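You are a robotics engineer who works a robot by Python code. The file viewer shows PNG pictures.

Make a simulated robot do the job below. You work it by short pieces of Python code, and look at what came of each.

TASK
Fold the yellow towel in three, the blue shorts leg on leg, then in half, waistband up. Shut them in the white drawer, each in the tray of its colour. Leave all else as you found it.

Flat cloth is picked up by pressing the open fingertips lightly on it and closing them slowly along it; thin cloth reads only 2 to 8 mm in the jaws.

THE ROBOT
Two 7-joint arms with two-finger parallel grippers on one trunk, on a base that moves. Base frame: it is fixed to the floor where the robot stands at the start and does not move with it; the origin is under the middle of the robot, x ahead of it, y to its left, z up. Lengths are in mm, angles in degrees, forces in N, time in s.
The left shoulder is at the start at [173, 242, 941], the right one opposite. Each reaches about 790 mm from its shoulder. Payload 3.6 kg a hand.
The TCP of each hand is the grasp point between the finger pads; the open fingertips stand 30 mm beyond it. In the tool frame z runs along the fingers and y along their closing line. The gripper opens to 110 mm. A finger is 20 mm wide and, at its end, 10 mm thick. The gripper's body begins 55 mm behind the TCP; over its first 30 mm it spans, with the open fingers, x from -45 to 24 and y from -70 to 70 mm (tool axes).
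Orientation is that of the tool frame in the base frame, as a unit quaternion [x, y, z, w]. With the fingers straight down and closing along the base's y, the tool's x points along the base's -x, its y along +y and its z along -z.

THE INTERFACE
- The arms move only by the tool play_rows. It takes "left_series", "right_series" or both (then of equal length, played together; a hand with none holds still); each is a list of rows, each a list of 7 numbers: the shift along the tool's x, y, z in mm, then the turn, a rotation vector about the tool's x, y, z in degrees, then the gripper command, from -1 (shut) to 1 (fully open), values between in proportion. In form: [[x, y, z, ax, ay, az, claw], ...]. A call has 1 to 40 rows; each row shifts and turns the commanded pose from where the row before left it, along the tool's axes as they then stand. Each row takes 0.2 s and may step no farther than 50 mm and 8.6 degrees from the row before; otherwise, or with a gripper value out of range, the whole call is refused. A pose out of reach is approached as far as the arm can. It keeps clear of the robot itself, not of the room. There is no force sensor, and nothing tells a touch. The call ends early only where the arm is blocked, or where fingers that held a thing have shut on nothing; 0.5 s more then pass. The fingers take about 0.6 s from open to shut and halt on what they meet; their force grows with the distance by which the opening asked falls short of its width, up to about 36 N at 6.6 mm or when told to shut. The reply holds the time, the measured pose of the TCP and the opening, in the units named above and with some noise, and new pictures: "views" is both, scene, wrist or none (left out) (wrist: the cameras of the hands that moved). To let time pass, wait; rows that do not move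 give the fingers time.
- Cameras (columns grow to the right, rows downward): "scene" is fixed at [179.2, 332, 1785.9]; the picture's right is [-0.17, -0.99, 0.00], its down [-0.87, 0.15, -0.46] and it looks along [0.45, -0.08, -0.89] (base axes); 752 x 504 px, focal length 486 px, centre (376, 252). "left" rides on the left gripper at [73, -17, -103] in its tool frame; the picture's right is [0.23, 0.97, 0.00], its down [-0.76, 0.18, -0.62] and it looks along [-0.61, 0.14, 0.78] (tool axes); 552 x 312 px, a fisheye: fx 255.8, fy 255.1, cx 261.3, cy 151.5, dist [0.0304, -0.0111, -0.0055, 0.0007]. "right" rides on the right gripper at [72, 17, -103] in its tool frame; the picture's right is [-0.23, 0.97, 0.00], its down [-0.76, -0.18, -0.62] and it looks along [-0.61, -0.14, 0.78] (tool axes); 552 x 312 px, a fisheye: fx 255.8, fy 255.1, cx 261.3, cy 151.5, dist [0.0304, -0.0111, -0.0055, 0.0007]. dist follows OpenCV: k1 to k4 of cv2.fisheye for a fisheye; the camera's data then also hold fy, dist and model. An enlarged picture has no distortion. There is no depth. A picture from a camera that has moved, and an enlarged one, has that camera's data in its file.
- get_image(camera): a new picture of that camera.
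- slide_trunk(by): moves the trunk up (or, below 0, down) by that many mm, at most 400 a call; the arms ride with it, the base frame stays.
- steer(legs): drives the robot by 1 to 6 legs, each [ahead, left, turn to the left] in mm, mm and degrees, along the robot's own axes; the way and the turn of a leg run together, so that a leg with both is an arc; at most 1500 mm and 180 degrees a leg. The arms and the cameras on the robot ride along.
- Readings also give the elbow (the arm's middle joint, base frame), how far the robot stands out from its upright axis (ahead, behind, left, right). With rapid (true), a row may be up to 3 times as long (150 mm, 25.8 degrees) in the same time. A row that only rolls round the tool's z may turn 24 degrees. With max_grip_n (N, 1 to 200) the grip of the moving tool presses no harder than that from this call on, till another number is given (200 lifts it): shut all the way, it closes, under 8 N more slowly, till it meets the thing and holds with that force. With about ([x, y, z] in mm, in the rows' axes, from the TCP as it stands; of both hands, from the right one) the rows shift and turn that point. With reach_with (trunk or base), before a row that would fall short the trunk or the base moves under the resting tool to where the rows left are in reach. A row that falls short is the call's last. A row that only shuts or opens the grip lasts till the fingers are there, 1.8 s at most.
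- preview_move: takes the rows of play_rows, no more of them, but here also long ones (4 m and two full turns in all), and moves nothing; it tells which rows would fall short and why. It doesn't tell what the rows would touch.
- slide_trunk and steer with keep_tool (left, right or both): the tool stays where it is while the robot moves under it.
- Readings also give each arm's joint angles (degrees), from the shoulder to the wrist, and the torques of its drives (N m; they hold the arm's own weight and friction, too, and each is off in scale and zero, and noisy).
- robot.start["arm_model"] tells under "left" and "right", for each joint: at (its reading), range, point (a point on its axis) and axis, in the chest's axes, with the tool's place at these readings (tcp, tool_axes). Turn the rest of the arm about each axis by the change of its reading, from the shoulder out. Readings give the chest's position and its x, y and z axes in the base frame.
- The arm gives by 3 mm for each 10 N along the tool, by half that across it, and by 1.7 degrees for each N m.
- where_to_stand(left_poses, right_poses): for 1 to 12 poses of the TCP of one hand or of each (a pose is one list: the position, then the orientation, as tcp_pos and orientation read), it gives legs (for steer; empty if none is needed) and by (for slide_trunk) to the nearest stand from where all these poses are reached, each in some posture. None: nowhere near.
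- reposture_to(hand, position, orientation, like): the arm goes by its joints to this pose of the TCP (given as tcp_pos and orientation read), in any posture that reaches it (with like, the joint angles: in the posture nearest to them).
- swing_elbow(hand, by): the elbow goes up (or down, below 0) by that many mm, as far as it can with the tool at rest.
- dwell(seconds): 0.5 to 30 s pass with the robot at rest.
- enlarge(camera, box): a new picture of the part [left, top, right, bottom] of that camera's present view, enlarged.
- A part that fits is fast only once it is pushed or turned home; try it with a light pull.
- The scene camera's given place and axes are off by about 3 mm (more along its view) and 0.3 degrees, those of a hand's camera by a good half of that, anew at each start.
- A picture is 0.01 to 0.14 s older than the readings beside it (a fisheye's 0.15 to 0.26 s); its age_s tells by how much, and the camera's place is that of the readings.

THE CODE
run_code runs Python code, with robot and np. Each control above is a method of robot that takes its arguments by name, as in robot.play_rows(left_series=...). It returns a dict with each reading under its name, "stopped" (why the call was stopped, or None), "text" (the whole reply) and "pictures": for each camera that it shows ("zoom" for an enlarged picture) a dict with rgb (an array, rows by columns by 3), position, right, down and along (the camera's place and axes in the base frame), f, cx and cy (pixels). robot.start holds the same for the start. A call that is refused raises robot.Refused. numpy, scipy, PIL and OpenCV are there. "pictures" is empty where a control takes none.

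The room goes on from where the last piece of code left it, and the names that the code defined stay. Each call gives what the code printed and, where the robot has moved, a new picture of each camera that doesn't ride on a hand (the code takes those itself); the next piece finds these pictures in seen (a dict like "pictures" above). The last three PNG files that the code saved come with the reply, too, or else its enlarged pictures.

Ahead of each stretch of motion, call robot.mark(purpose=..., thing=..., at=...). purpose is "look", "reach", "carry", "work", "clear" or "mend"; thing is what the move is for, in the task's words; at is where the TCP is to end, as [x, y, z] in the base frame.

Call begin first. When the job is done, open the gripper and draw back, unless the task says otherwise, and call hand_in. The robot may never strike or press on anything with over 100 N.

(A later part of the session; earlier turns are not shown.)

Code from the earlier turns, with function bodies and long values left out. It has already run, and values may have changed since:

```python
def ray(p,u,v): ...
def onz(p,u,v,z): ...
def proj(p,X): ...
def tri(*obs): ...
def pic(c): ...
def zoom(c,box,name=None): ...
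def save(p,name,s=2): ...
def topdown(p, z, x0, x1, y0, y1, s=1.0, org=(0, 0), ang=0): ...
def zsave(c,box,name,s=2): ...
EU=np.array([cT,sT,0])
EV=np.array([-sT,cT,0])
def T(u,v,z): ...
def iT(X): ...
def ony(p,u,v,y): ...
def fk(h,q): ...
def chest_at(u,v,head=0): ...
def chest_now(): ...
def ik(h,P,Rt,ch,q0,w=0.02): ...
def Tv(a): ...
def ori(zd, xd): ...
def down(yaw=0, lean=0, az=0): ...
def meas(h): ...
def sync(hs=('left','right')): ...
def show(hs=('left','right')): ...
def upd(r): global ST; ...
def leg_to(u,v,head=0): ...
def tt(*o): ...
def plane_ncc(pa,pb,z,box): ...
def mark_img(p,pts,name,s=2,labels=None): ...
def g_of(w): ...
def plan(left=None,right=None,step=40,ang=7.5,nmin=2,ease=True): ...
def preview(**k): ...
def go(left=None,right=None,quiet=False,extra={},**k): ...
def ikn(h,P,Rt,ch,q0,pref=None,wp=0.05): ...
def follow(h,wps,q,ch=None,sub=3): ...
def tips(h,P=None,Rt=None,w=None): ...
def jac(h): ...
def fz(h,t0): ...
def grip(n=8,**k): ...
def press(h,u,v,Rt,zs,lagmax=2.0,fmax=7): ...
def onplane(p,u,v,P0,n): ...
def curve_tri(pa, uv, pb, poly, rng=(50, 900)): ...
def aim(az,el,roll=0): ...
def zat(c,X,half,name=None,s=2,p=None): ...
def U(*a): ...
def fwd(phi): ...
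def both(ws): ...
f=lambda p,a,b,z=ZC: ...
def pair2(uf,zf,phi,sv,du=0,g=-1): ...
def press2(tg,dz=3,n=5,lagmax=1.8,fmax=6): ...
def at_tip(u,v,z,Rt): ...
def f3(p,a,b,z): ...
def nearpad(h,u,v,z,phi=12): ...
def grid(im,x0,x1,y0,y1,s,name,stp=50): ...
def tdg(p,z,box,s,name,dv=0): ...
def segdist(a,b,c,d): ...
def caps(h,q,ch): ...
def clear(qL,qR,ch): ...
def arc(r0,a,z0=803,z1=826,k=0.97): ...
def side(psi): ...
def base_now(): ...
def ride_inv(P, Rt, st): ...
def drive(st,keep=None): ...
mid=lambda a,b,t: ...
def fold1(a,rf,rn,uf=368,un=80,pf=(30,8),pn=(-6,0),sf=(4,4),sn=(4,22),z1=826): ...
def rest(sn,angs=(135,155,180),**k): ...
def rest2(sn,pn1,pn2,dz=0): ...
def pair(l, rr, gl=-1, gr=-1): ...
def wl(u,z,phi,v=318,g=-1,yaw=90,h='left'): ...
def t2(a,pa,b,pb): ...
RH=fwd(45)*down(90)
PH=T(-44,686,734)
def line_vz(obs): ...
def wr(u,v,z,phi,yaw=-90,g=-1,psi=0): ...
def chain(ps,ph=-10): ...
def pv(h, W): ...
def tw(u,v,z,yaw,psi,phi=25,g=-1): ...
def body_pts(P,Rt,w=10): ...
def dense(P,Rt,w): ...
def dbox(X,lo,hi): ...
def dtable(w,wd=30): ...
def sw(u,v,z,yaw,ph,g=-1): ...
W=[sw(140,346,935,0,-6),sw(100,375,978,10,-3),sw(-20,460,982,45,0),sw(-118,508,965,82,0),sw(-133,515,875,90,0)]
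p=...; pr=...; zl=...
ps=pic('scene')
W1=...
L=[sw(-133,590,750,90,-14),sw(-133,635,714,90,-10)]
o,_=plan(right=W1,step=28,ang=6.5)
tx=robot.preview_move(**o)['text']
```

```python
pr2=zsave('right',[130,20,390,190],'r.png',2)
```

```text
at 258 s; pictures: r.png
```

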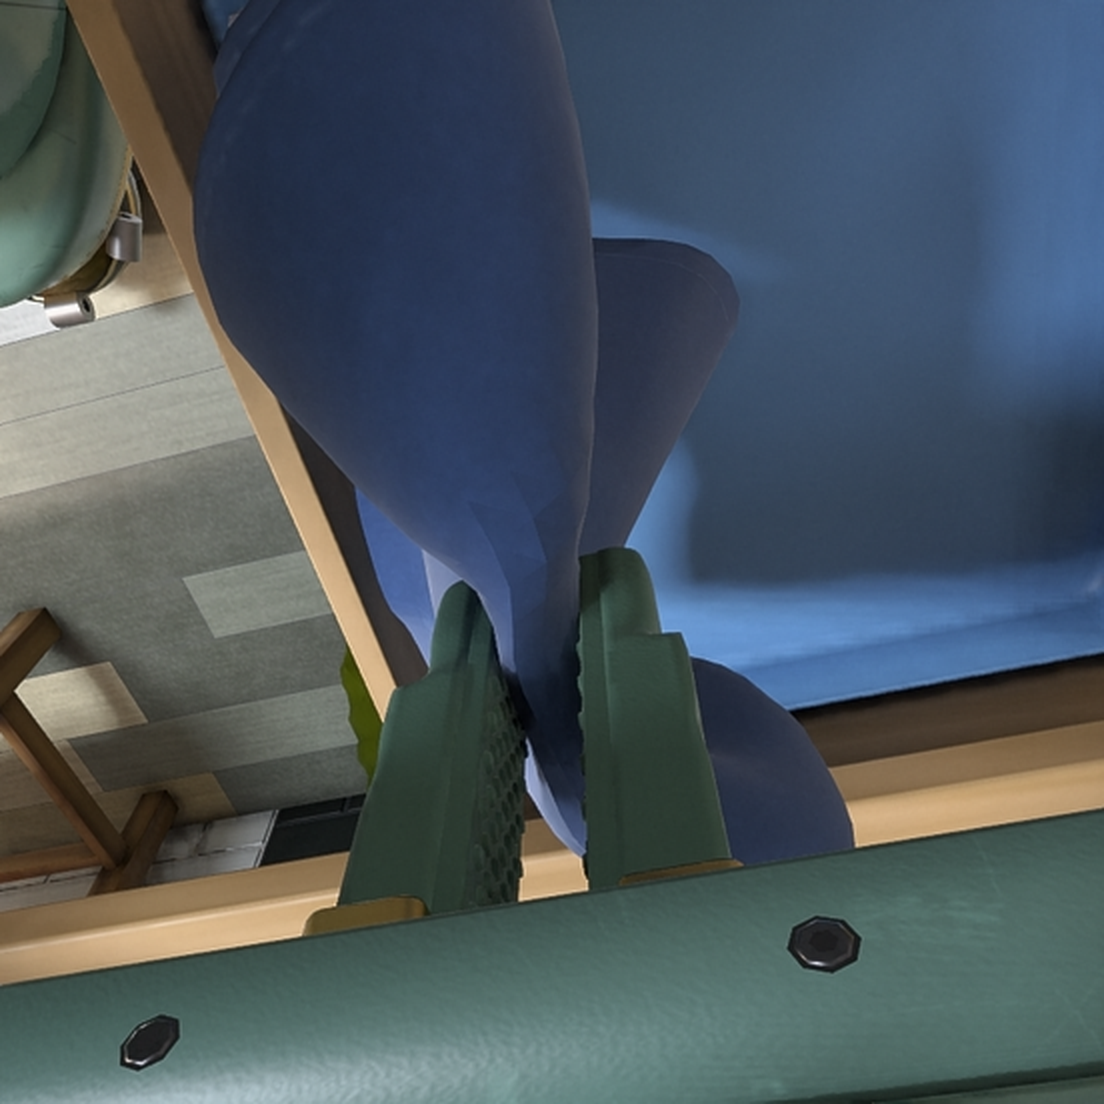

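```python
robot.mark(purpose="mend",thing="blue shorts",at=[float(x) for x in L[-1][0]])
go(right=W1,step=30,ang=6.5)
pr=zsave('right',[60,0,480,200],'r.png',2)
p=zsave('scene',[220,340,440,504],'s.png',2)
```

```text
17 rows
right tcp [-131.8  558.4  809.9] err [ 1.2  1.1 -0.6] 0.1 z [-0.0, -0.31, -0.95] x [-1.0, 0.0, -0.0] w 11.2
    q [128.4, -5.4, -99.6, 67.6, -105.8, 123.5, -95.1] elbow [  19.6  370.5 1007. ] tau [19.85, 2.19, 6.55, -0.81, 0.36, 0.5, 0.05]
t 262.0 robot [-394.4   80. ] 56.2 chest [-310.5  208.7  950.5] stopped None
at 263 s; pictures: scene, r.png, s.png
```

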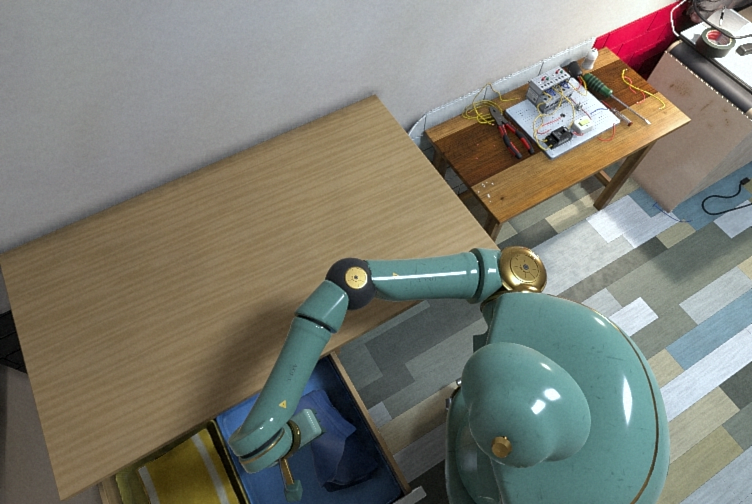

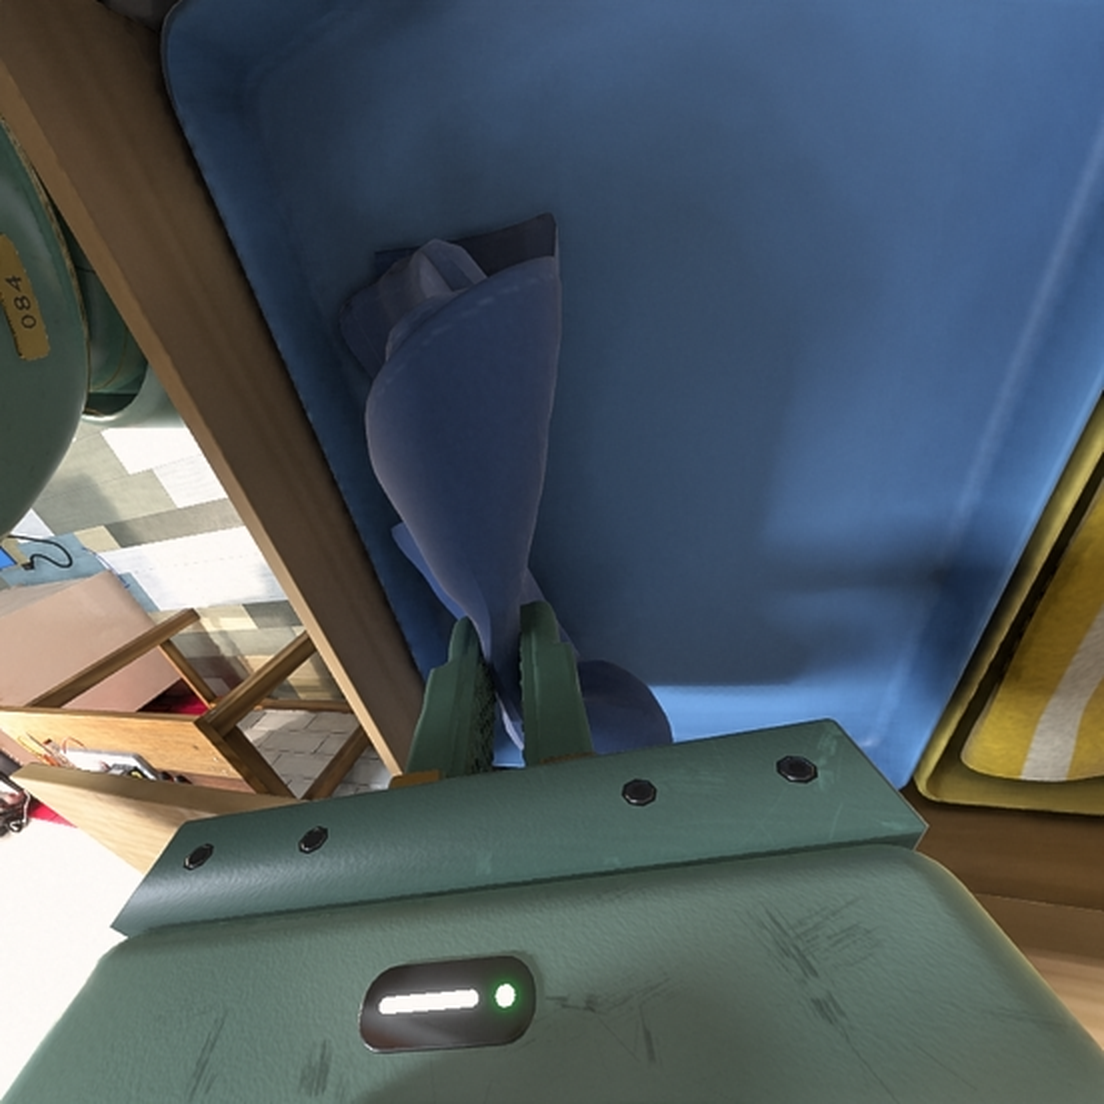

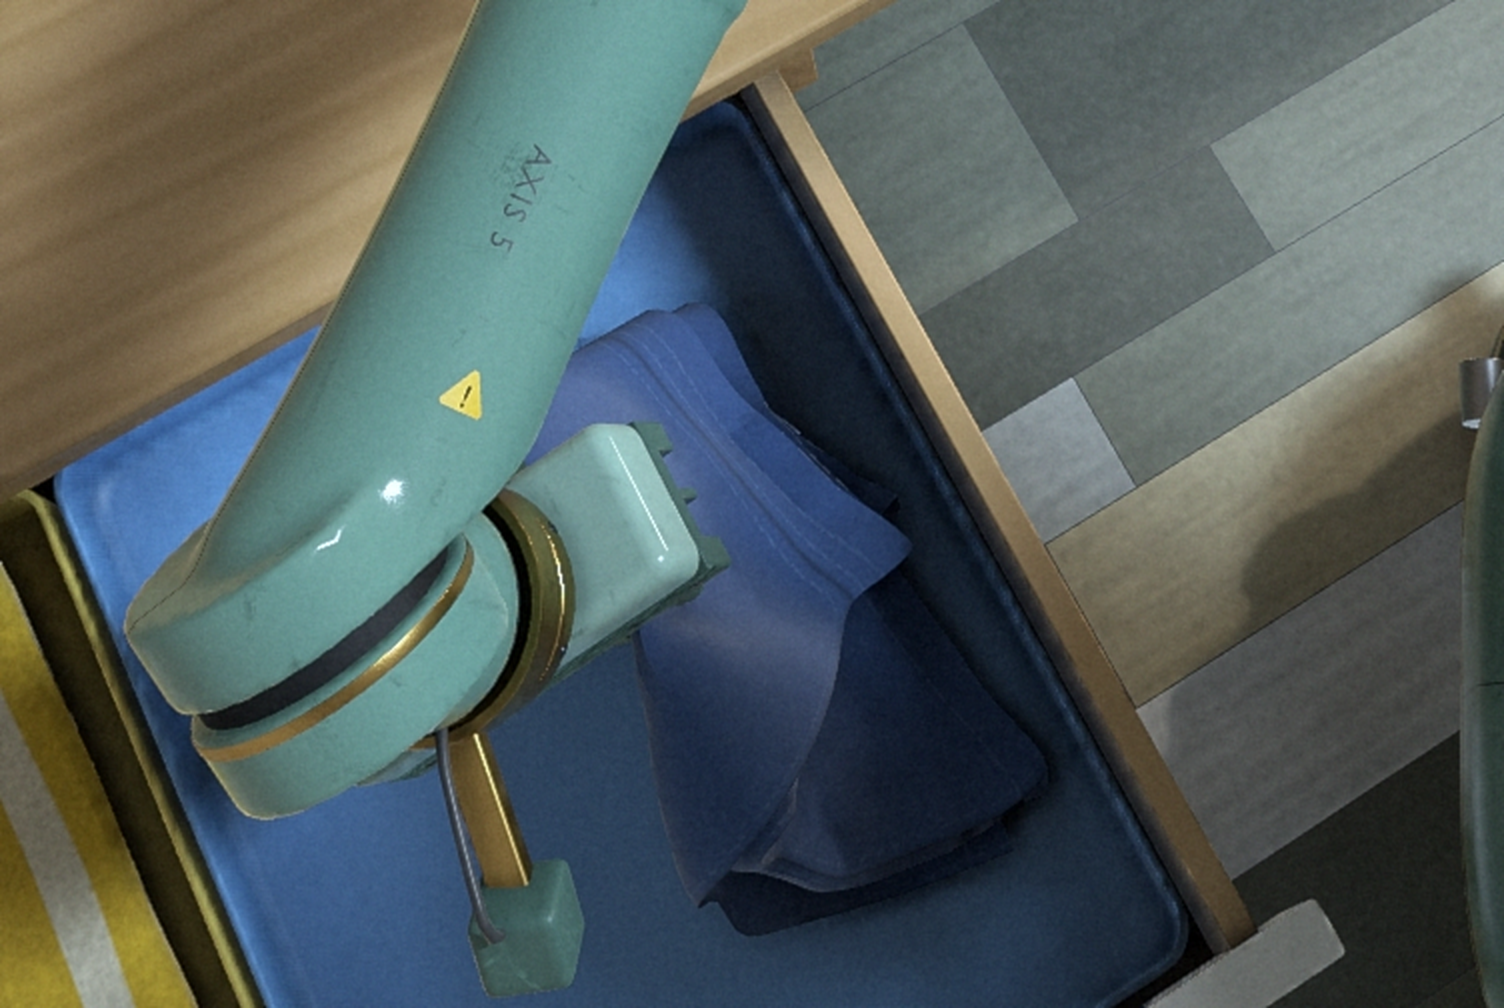

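```python
L=[sw(-133,592,752,90,-14),sw(-133,638,712,90,-9)]
o,_=plan(right=L,step=20);tx=robot.preview_move(**o)['text'];print(tx)
robot.mark(purpose="carry",thing="blue shorts",at=[float(x) for x in L[-1][0]])
if 'every row' in tx:
    go(right=L,step=20)
    pr=zsave('right',[60,0,480,200],'r.png',2)
    p=zsave('scene',[200,340,420,504],'s.png',2)
```

```text
every row is in reach
7 rows
right tcp [-132.4  643.4  741.5] err [ 0.6  0.7 -0.1] 0.3 z [0.0, -0.16, -0.99] x [-1.0, 0.0, -0.0] w 11.2
    q [119.2, -19.2, -103.6, 38.7, -109.4, 112.4, -104.1] elbow [-48.1 396.9 955. ] tau [20.33, 0.98, 4.82, -0.28, 0.14, 0.22, 0.03]
t 264.6 robot [-394.4   80. ] 56.2 chest [-310.6  208.8  950.5] stopped None
at 265 s; pictures: scene, r.png, s.png
```

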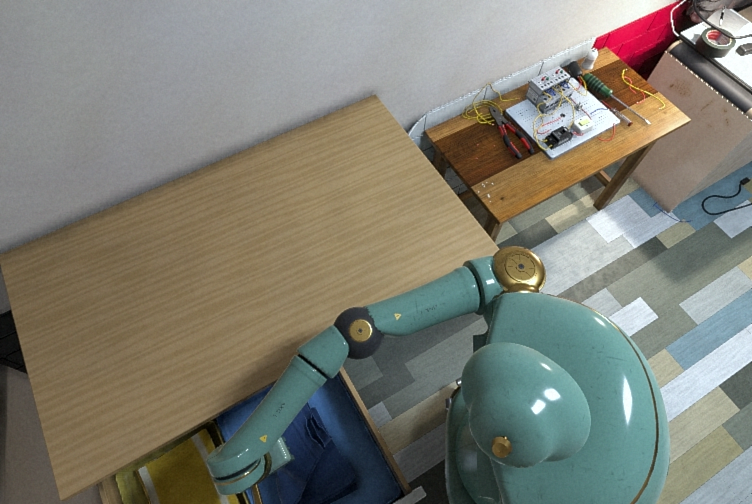

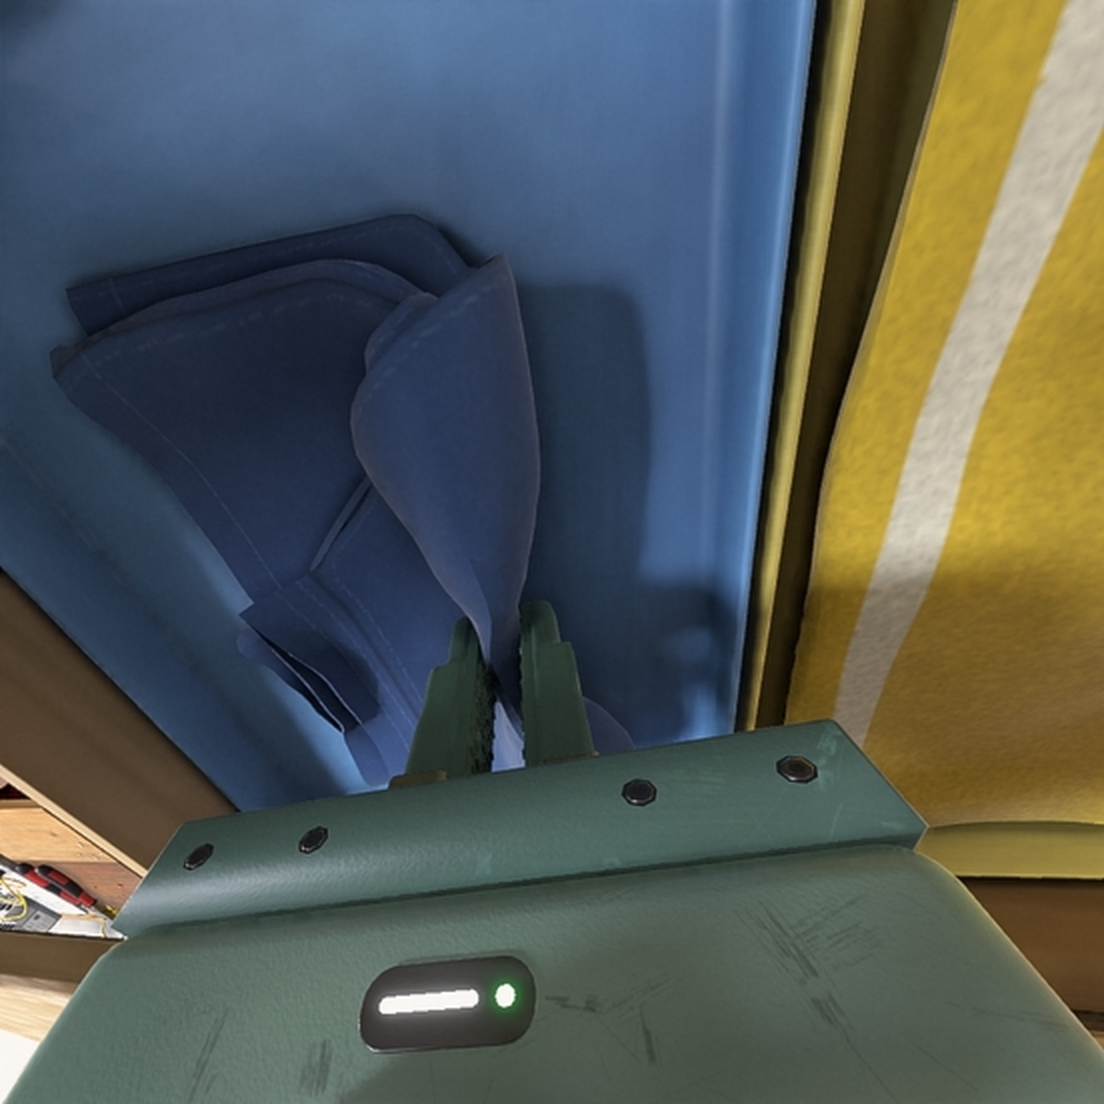

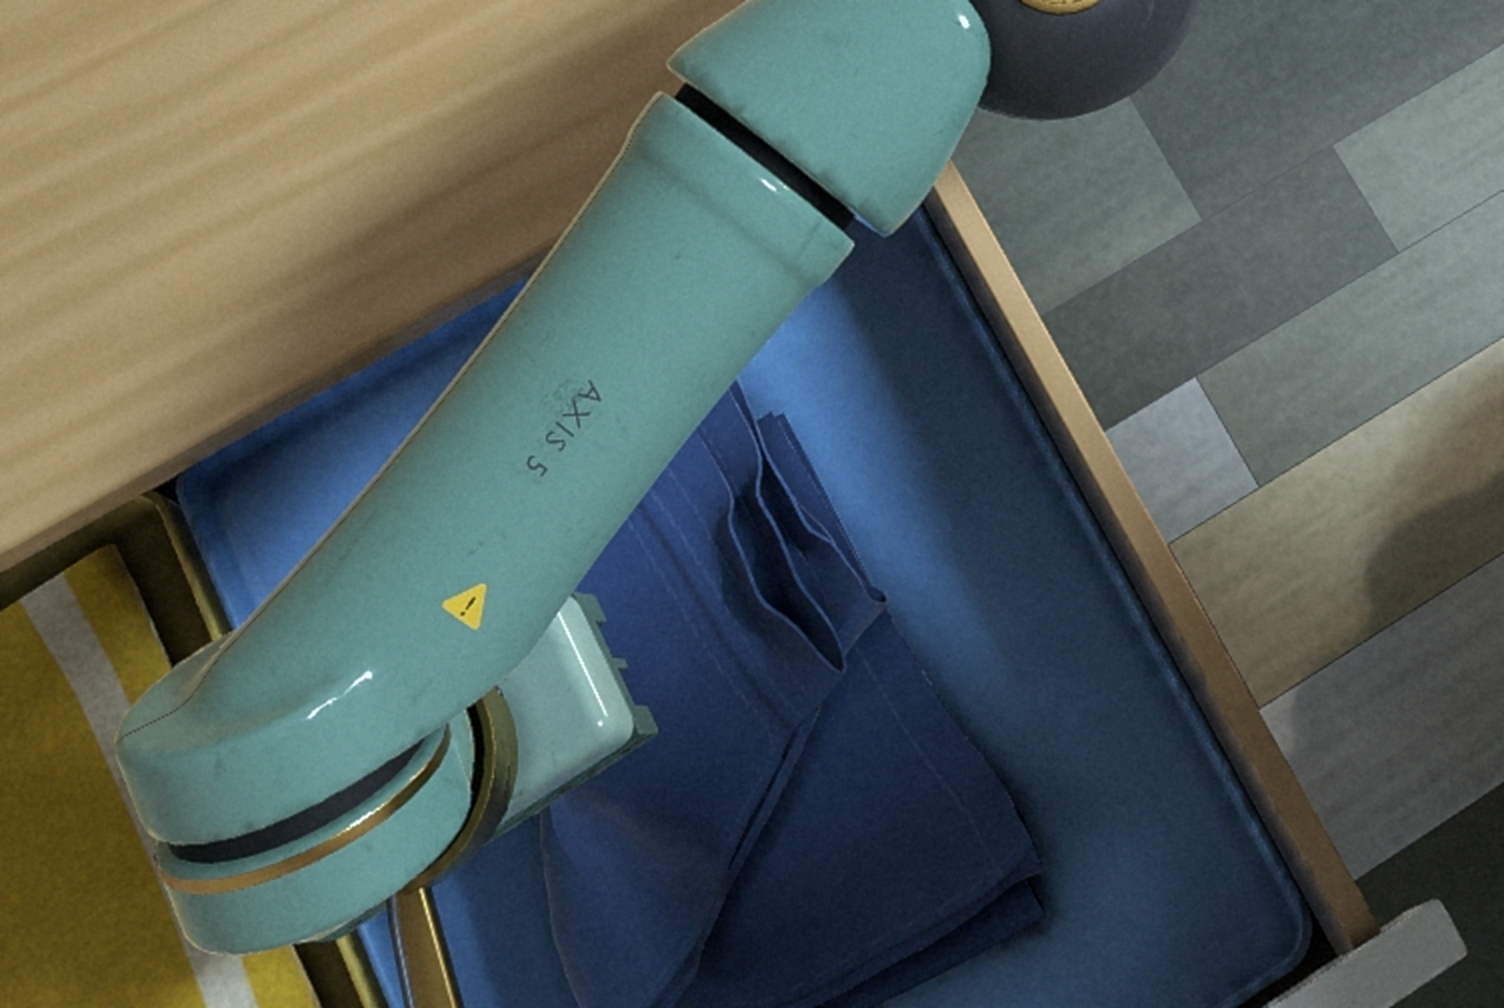

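```python
W=[sw(-133,650,713,90,-5,g_of(34)),sw(-133,660,722,90,-1,g_of(48))]
W2=[sw(-133,650,780,90,2,g_of(52)),sw(-110,590,885,90,4,g_of(60))]
print(pv('right',W+W2))
robot.mark(purpose="clear",thing="blue shorts",at=[float(x) for x in W2[-1][0]])
go(right=W,step=7,ang=4,ease=False)
pr0=zsave('right',[60,0,480,200],'r0.png',2)
go(right=W2,step=32)
pr=zsave('right',[60,0,480,200],'r.png',2)
p=zsave('scene',[200,340,420,504],'s.png',2)
```

```text
every row is in reach
4 rows
right tcp [-132.5  661.8  751.7] err [ 0.5  1.2 -0.3] 0.2 z [0.0, -0.01, -1.0] x [-1.0, -0.0, -0.0] w 48.4
    q [120.0, -16.1, -100.1, 44.9, -111.2, 104.0, -96.4] elbow [-32.5 393.4 961.1] tau [19.57, 0.82, 5.08, -0.59, 0.24, 0.32, -0.05]
t 266.1 robot [-394.4   80. ] 56.2 chest [-310.6  208.8  950.5] stopped None
7 rows
right tcp [-108.8  589.3  914.7] err [ 1.2  1.4 -0.2] 0.1 z [0.0, 0.07, -1.0] x [-1.0, -0.0, -0.0] w 59.2
    q [137.6, 2.6, -90.4, 74.4, -108.9, 114.3, -89.0] elbow [  48.7  336.9 1062. ] tau [18.34, 1.8, 6.47, -0.98, 0.08, 0.1, 0.06]
t 267.9 robot [-394.4   80. ] 56.2 chest [-310.6  208.6  951. ] stopped None
at 268 s; pictures: scene, r0.png, r.png, s.png
```

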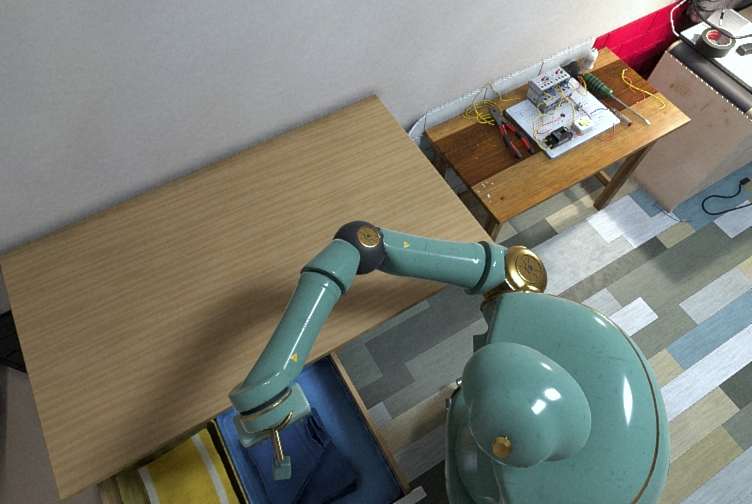

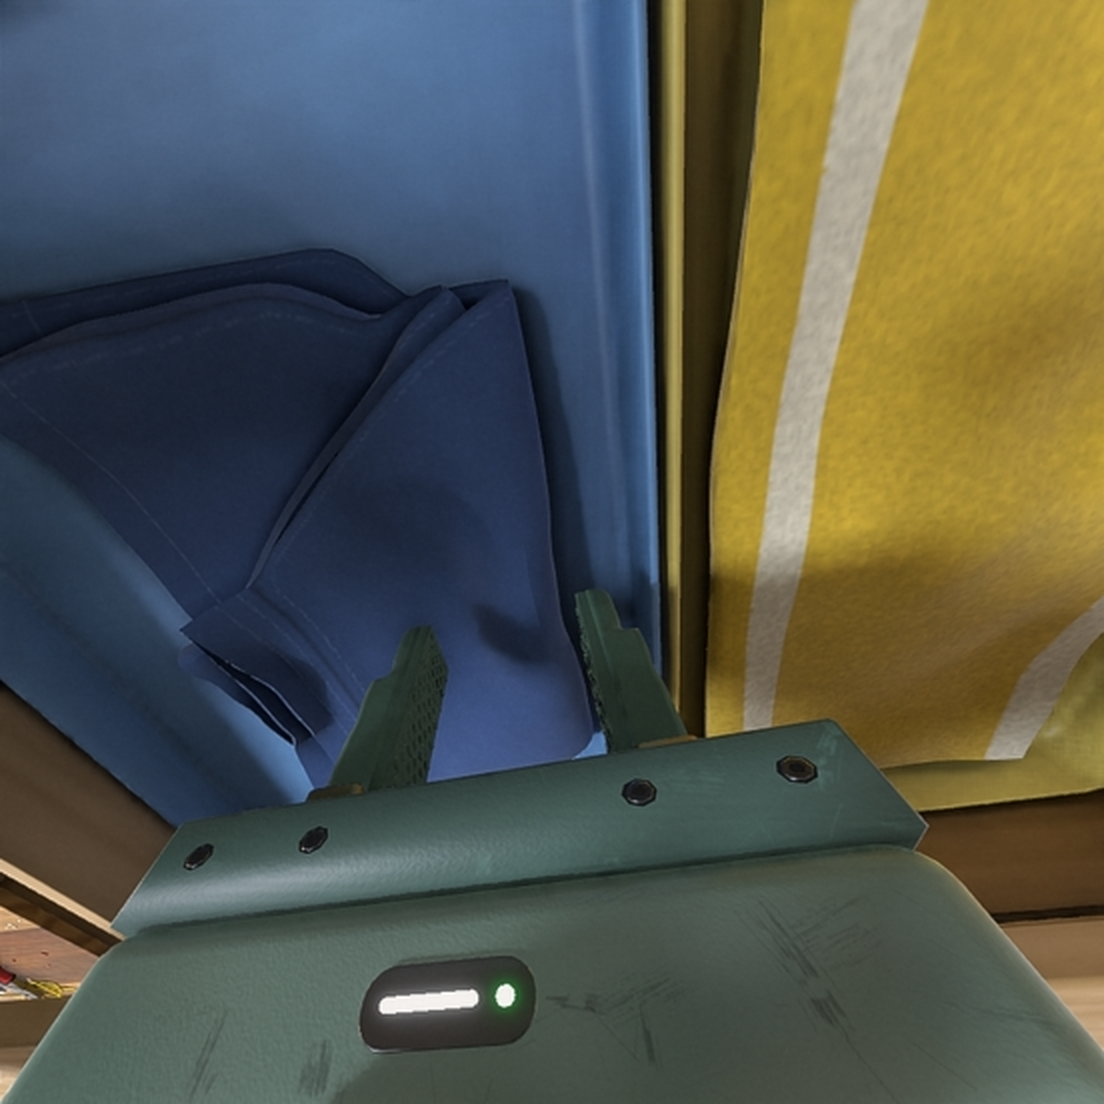

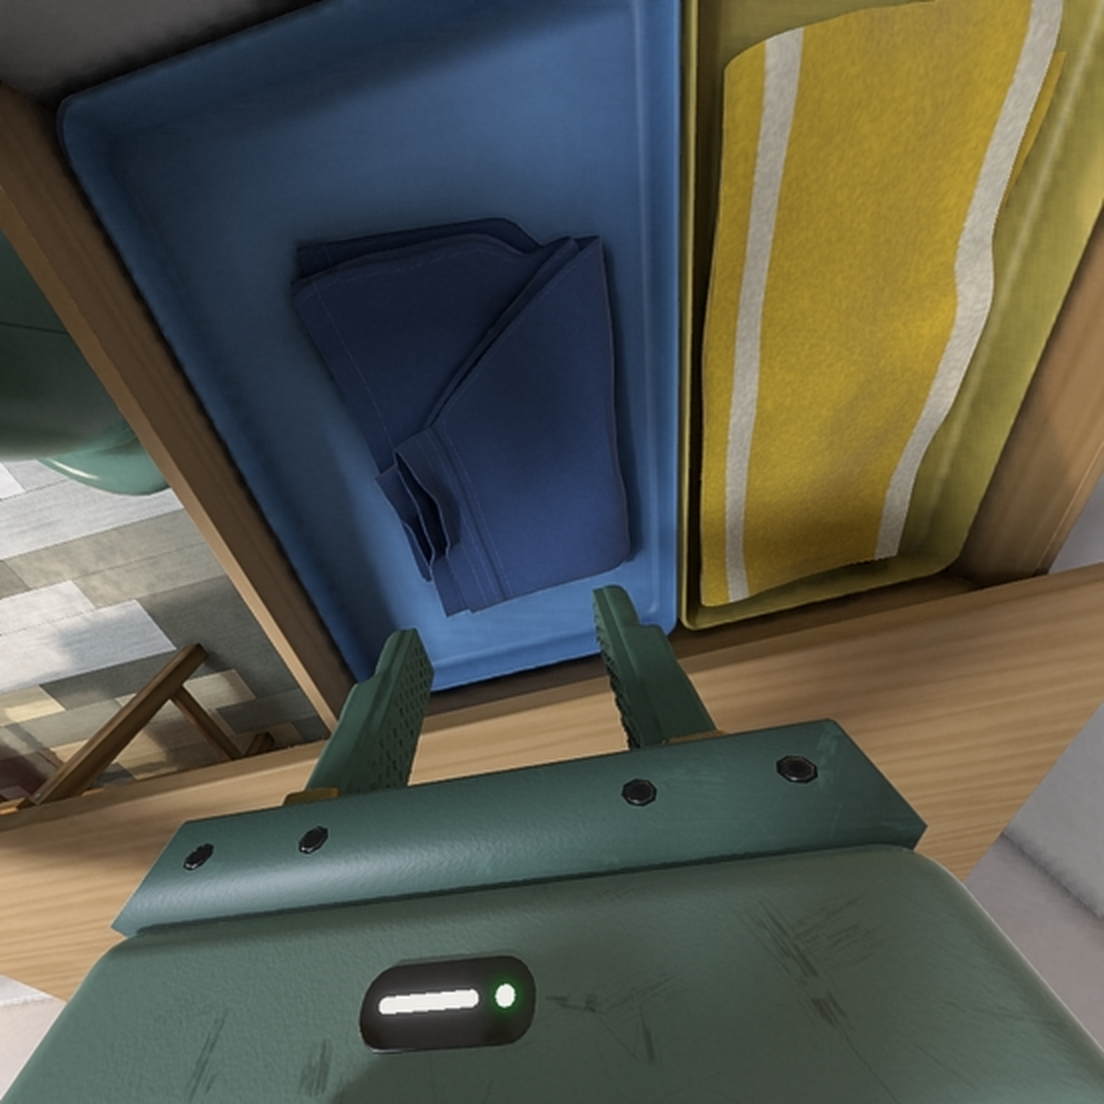

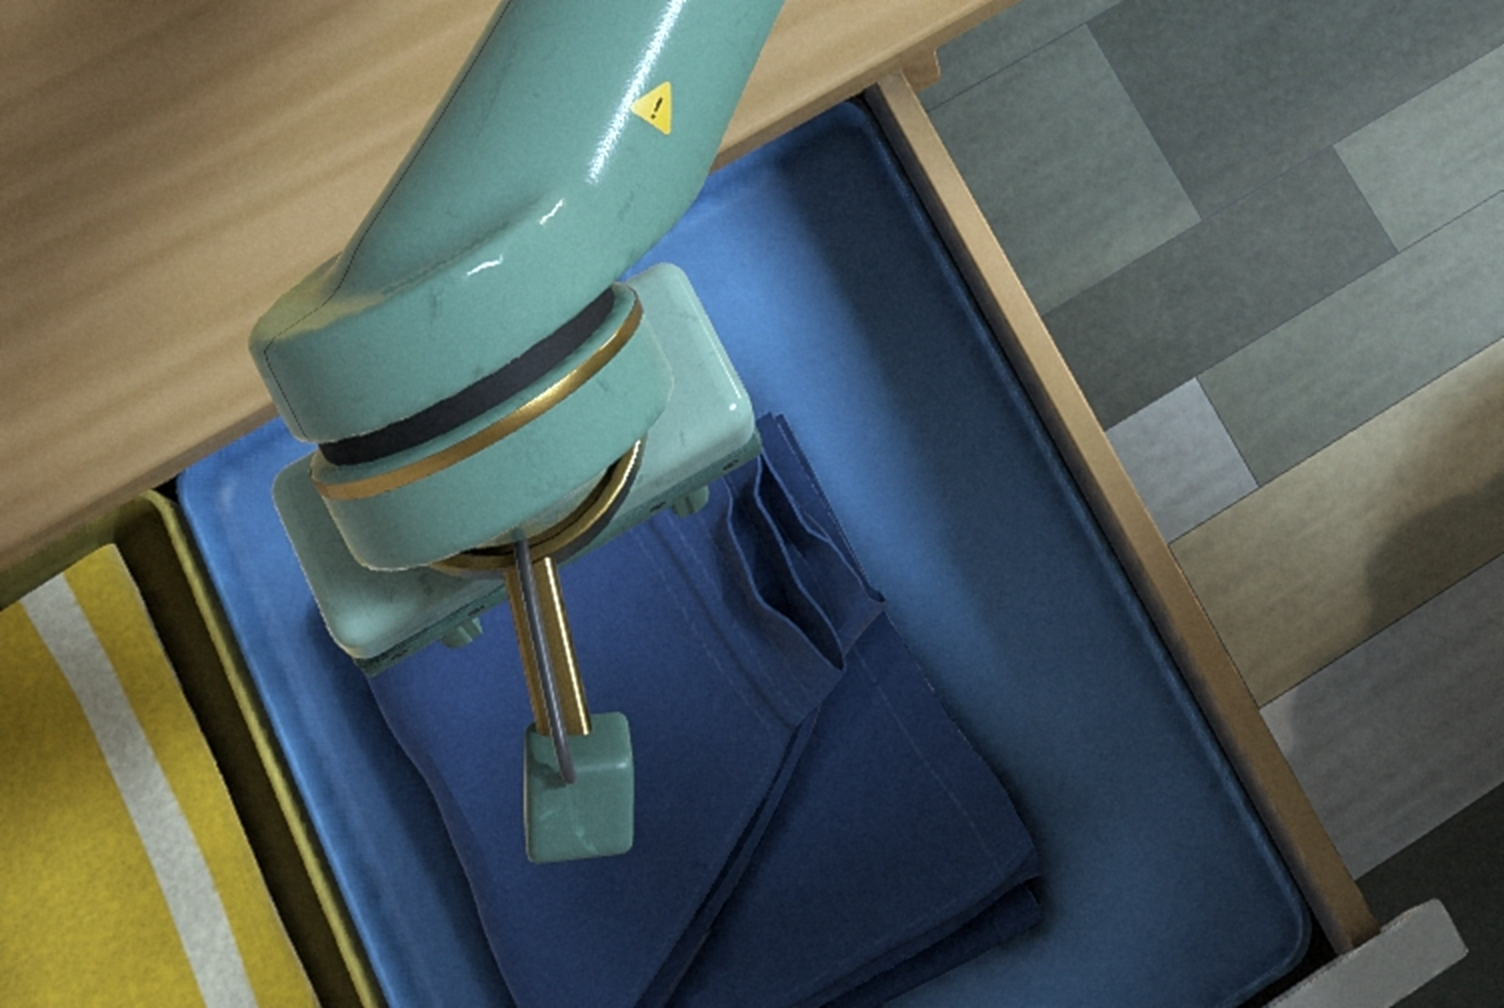

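```python
pw=zoom('right',[40,0,552,200])
tdg(pw,692,(-320,40,430,950),2.2,'td.png',dv=0)
zsave('right',[150,30,330,190],'r.png',2)
zsave('left',[40,0,220,200],'l.png',2)
show()
```

```text
left tcp [-372.9  689.3  733.6] err [0.  0.1 0.1] 0.0 z [0.71, -0.0, -0.7] x [-0.0, -1.0, 0.0] w 9.6
    q [82.2, 92.1, -72.7, 122.7, -79.9, 43.2, -142.7] elbow [-750.3  548.1  940.9] tau [7.41, 7.47, 6.97, -0.11, 0.12, -0.95, 0.12]
right tcp [-108.8  589.3  914.7] err [ 1.2  1.4 -0.2] 0.1 z [0.0, 0.07, -1.0] x [-1.0, -0.0, -0.0] w 59.2
    q [137.6, 2.6, -90.4, 74.4, -108.9, 114.3, -89.0] elbow [  48.7  336.9 1062. ] tau [18.34, 1.8, 6.47, -0.98, 0.08, 0.1, 0.06]
t 267.9 robot [-394.4   80. ] 56.2 chest [-310.6  208.6  951. ] stopped None
at 268 s; pictures: td.png, r.png, l.png
```

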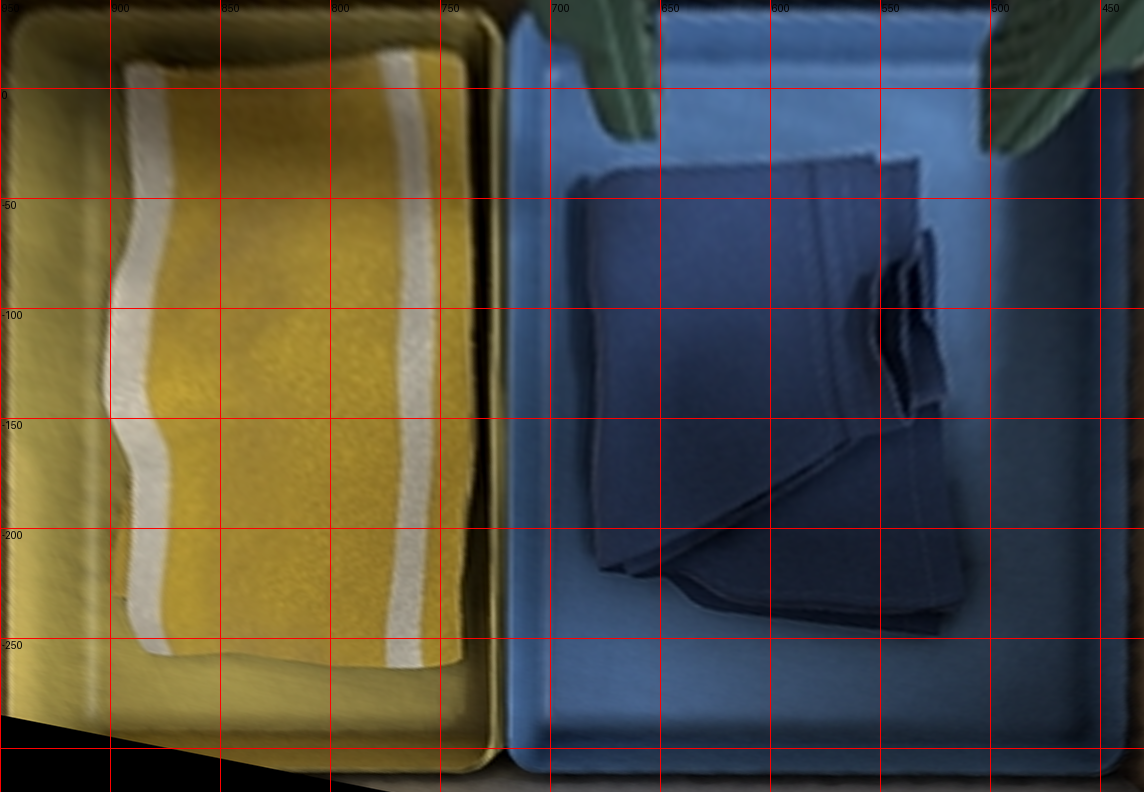

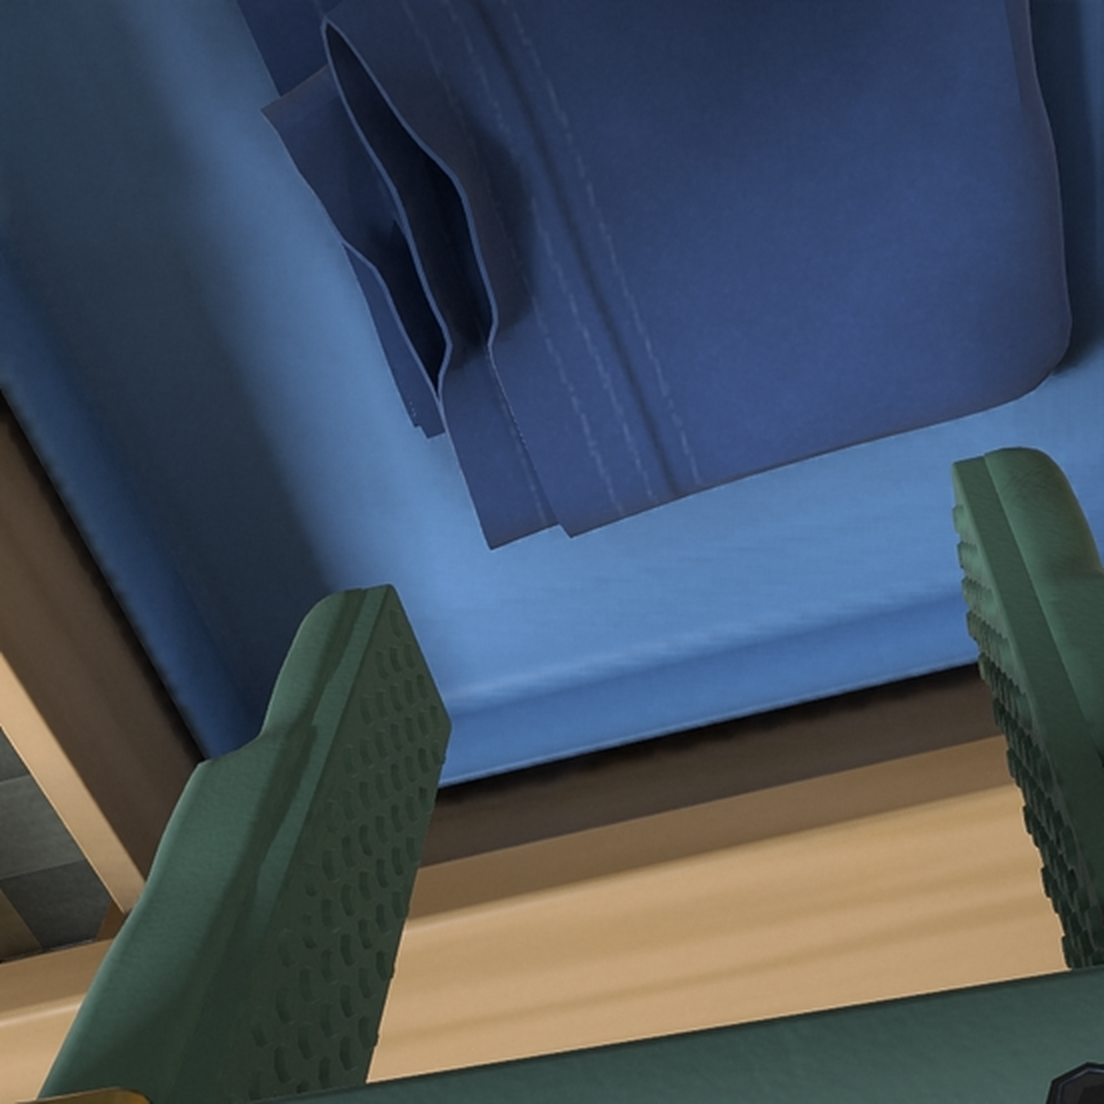

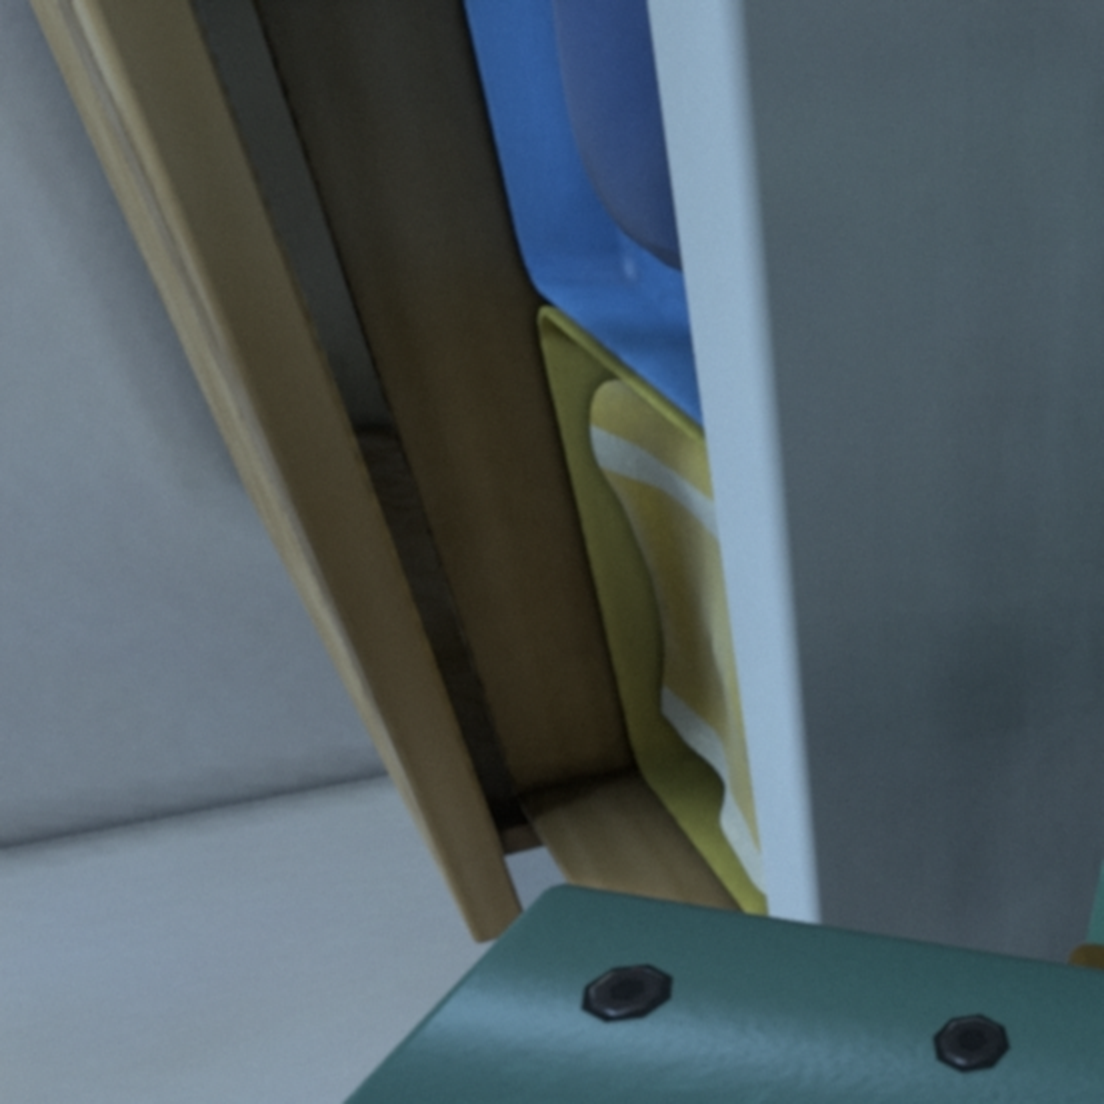

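```python
Wl=[(PH-165*EU+1.5*EV,RH,-1),(PH-8*EU,RH,-1)]
Wr=[sw(-60,480,925,85,4,g_of(85)),sw(-10,370,935,75,4,1)]
o,_=plan(left=Wl,right=Wr,step=24);tx=robot.preview_move(**o)['text'];print(tx)
if 'every row' in tx:
    robot.mark(purpose="work",thing="white drawer",at=[float(x) for x in PH])
    r=go(left=Wl,right=Wr,step=24)
    if not r['stopped']:
        go(left=[(PH+2.5*EU,RH,-1)],step=5,ease=False)
    pl=zsave('left',[20,0,330,200],'l.png',2)
    p=zsave('scene',[60,300,400,504],'s.png',2)
```

```text
every row is in reach
15 rows
left tcp [-53.  685.9 735.1] err [-1.  -0.1  1.1] 0.2 z [0.71, -0.0, -0.71] x [0.0, -1.0, 0.0] w 9.6
    q [96.6, 33.2, -76.3, 92.1, -121.0, 56.8, -104.4] elbow [-475.8  660.2  860. ] tau [14.74, -0.55, 6.19, 0.99, -0.22, -0.67, -0.02]
right tcp [ -9.9 368.7 964.2] err [ 0.6  0.7 -0.7] 0.2 z [0.02, 0.07, -1.0] x [-0.97, 0.26, -0.0] w 107.6
    q [146.1, 43.3, -81.3, 119.8, -103.7, 126.9, -72.3] elbow [ 177.6  154.8 1072. ] tau [12.93, -0.39, 5.32, -2.55, -0.01, 0.21, -0.06]
t 271.5 robot [-394.4   80. ] 56.2 chest [-310.4  208.9  949.9] stopped None
3 rows
left tcp [-43.7 685.9 734.9] err [-2.2 -0.1  0.9] 0.1 z [0.71, -0.0, -0.71] x [0.0, -1.0, 0.0] w 9.6
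    q [97.0, 31.4, -76.5, 90.0, -121.1, 56.9, -104.6] elbow [-465.5  658.7  859.9] tau [16.6, -1.86, 6.46, 0.57, -0.63, -1.45, 0.09]
t 272.5 robot [-394.5   79.9] 56.3 chest [-311.2  208.7  950.1] stopped None
at 273 s; pictures: scene, l.png, s.png
```

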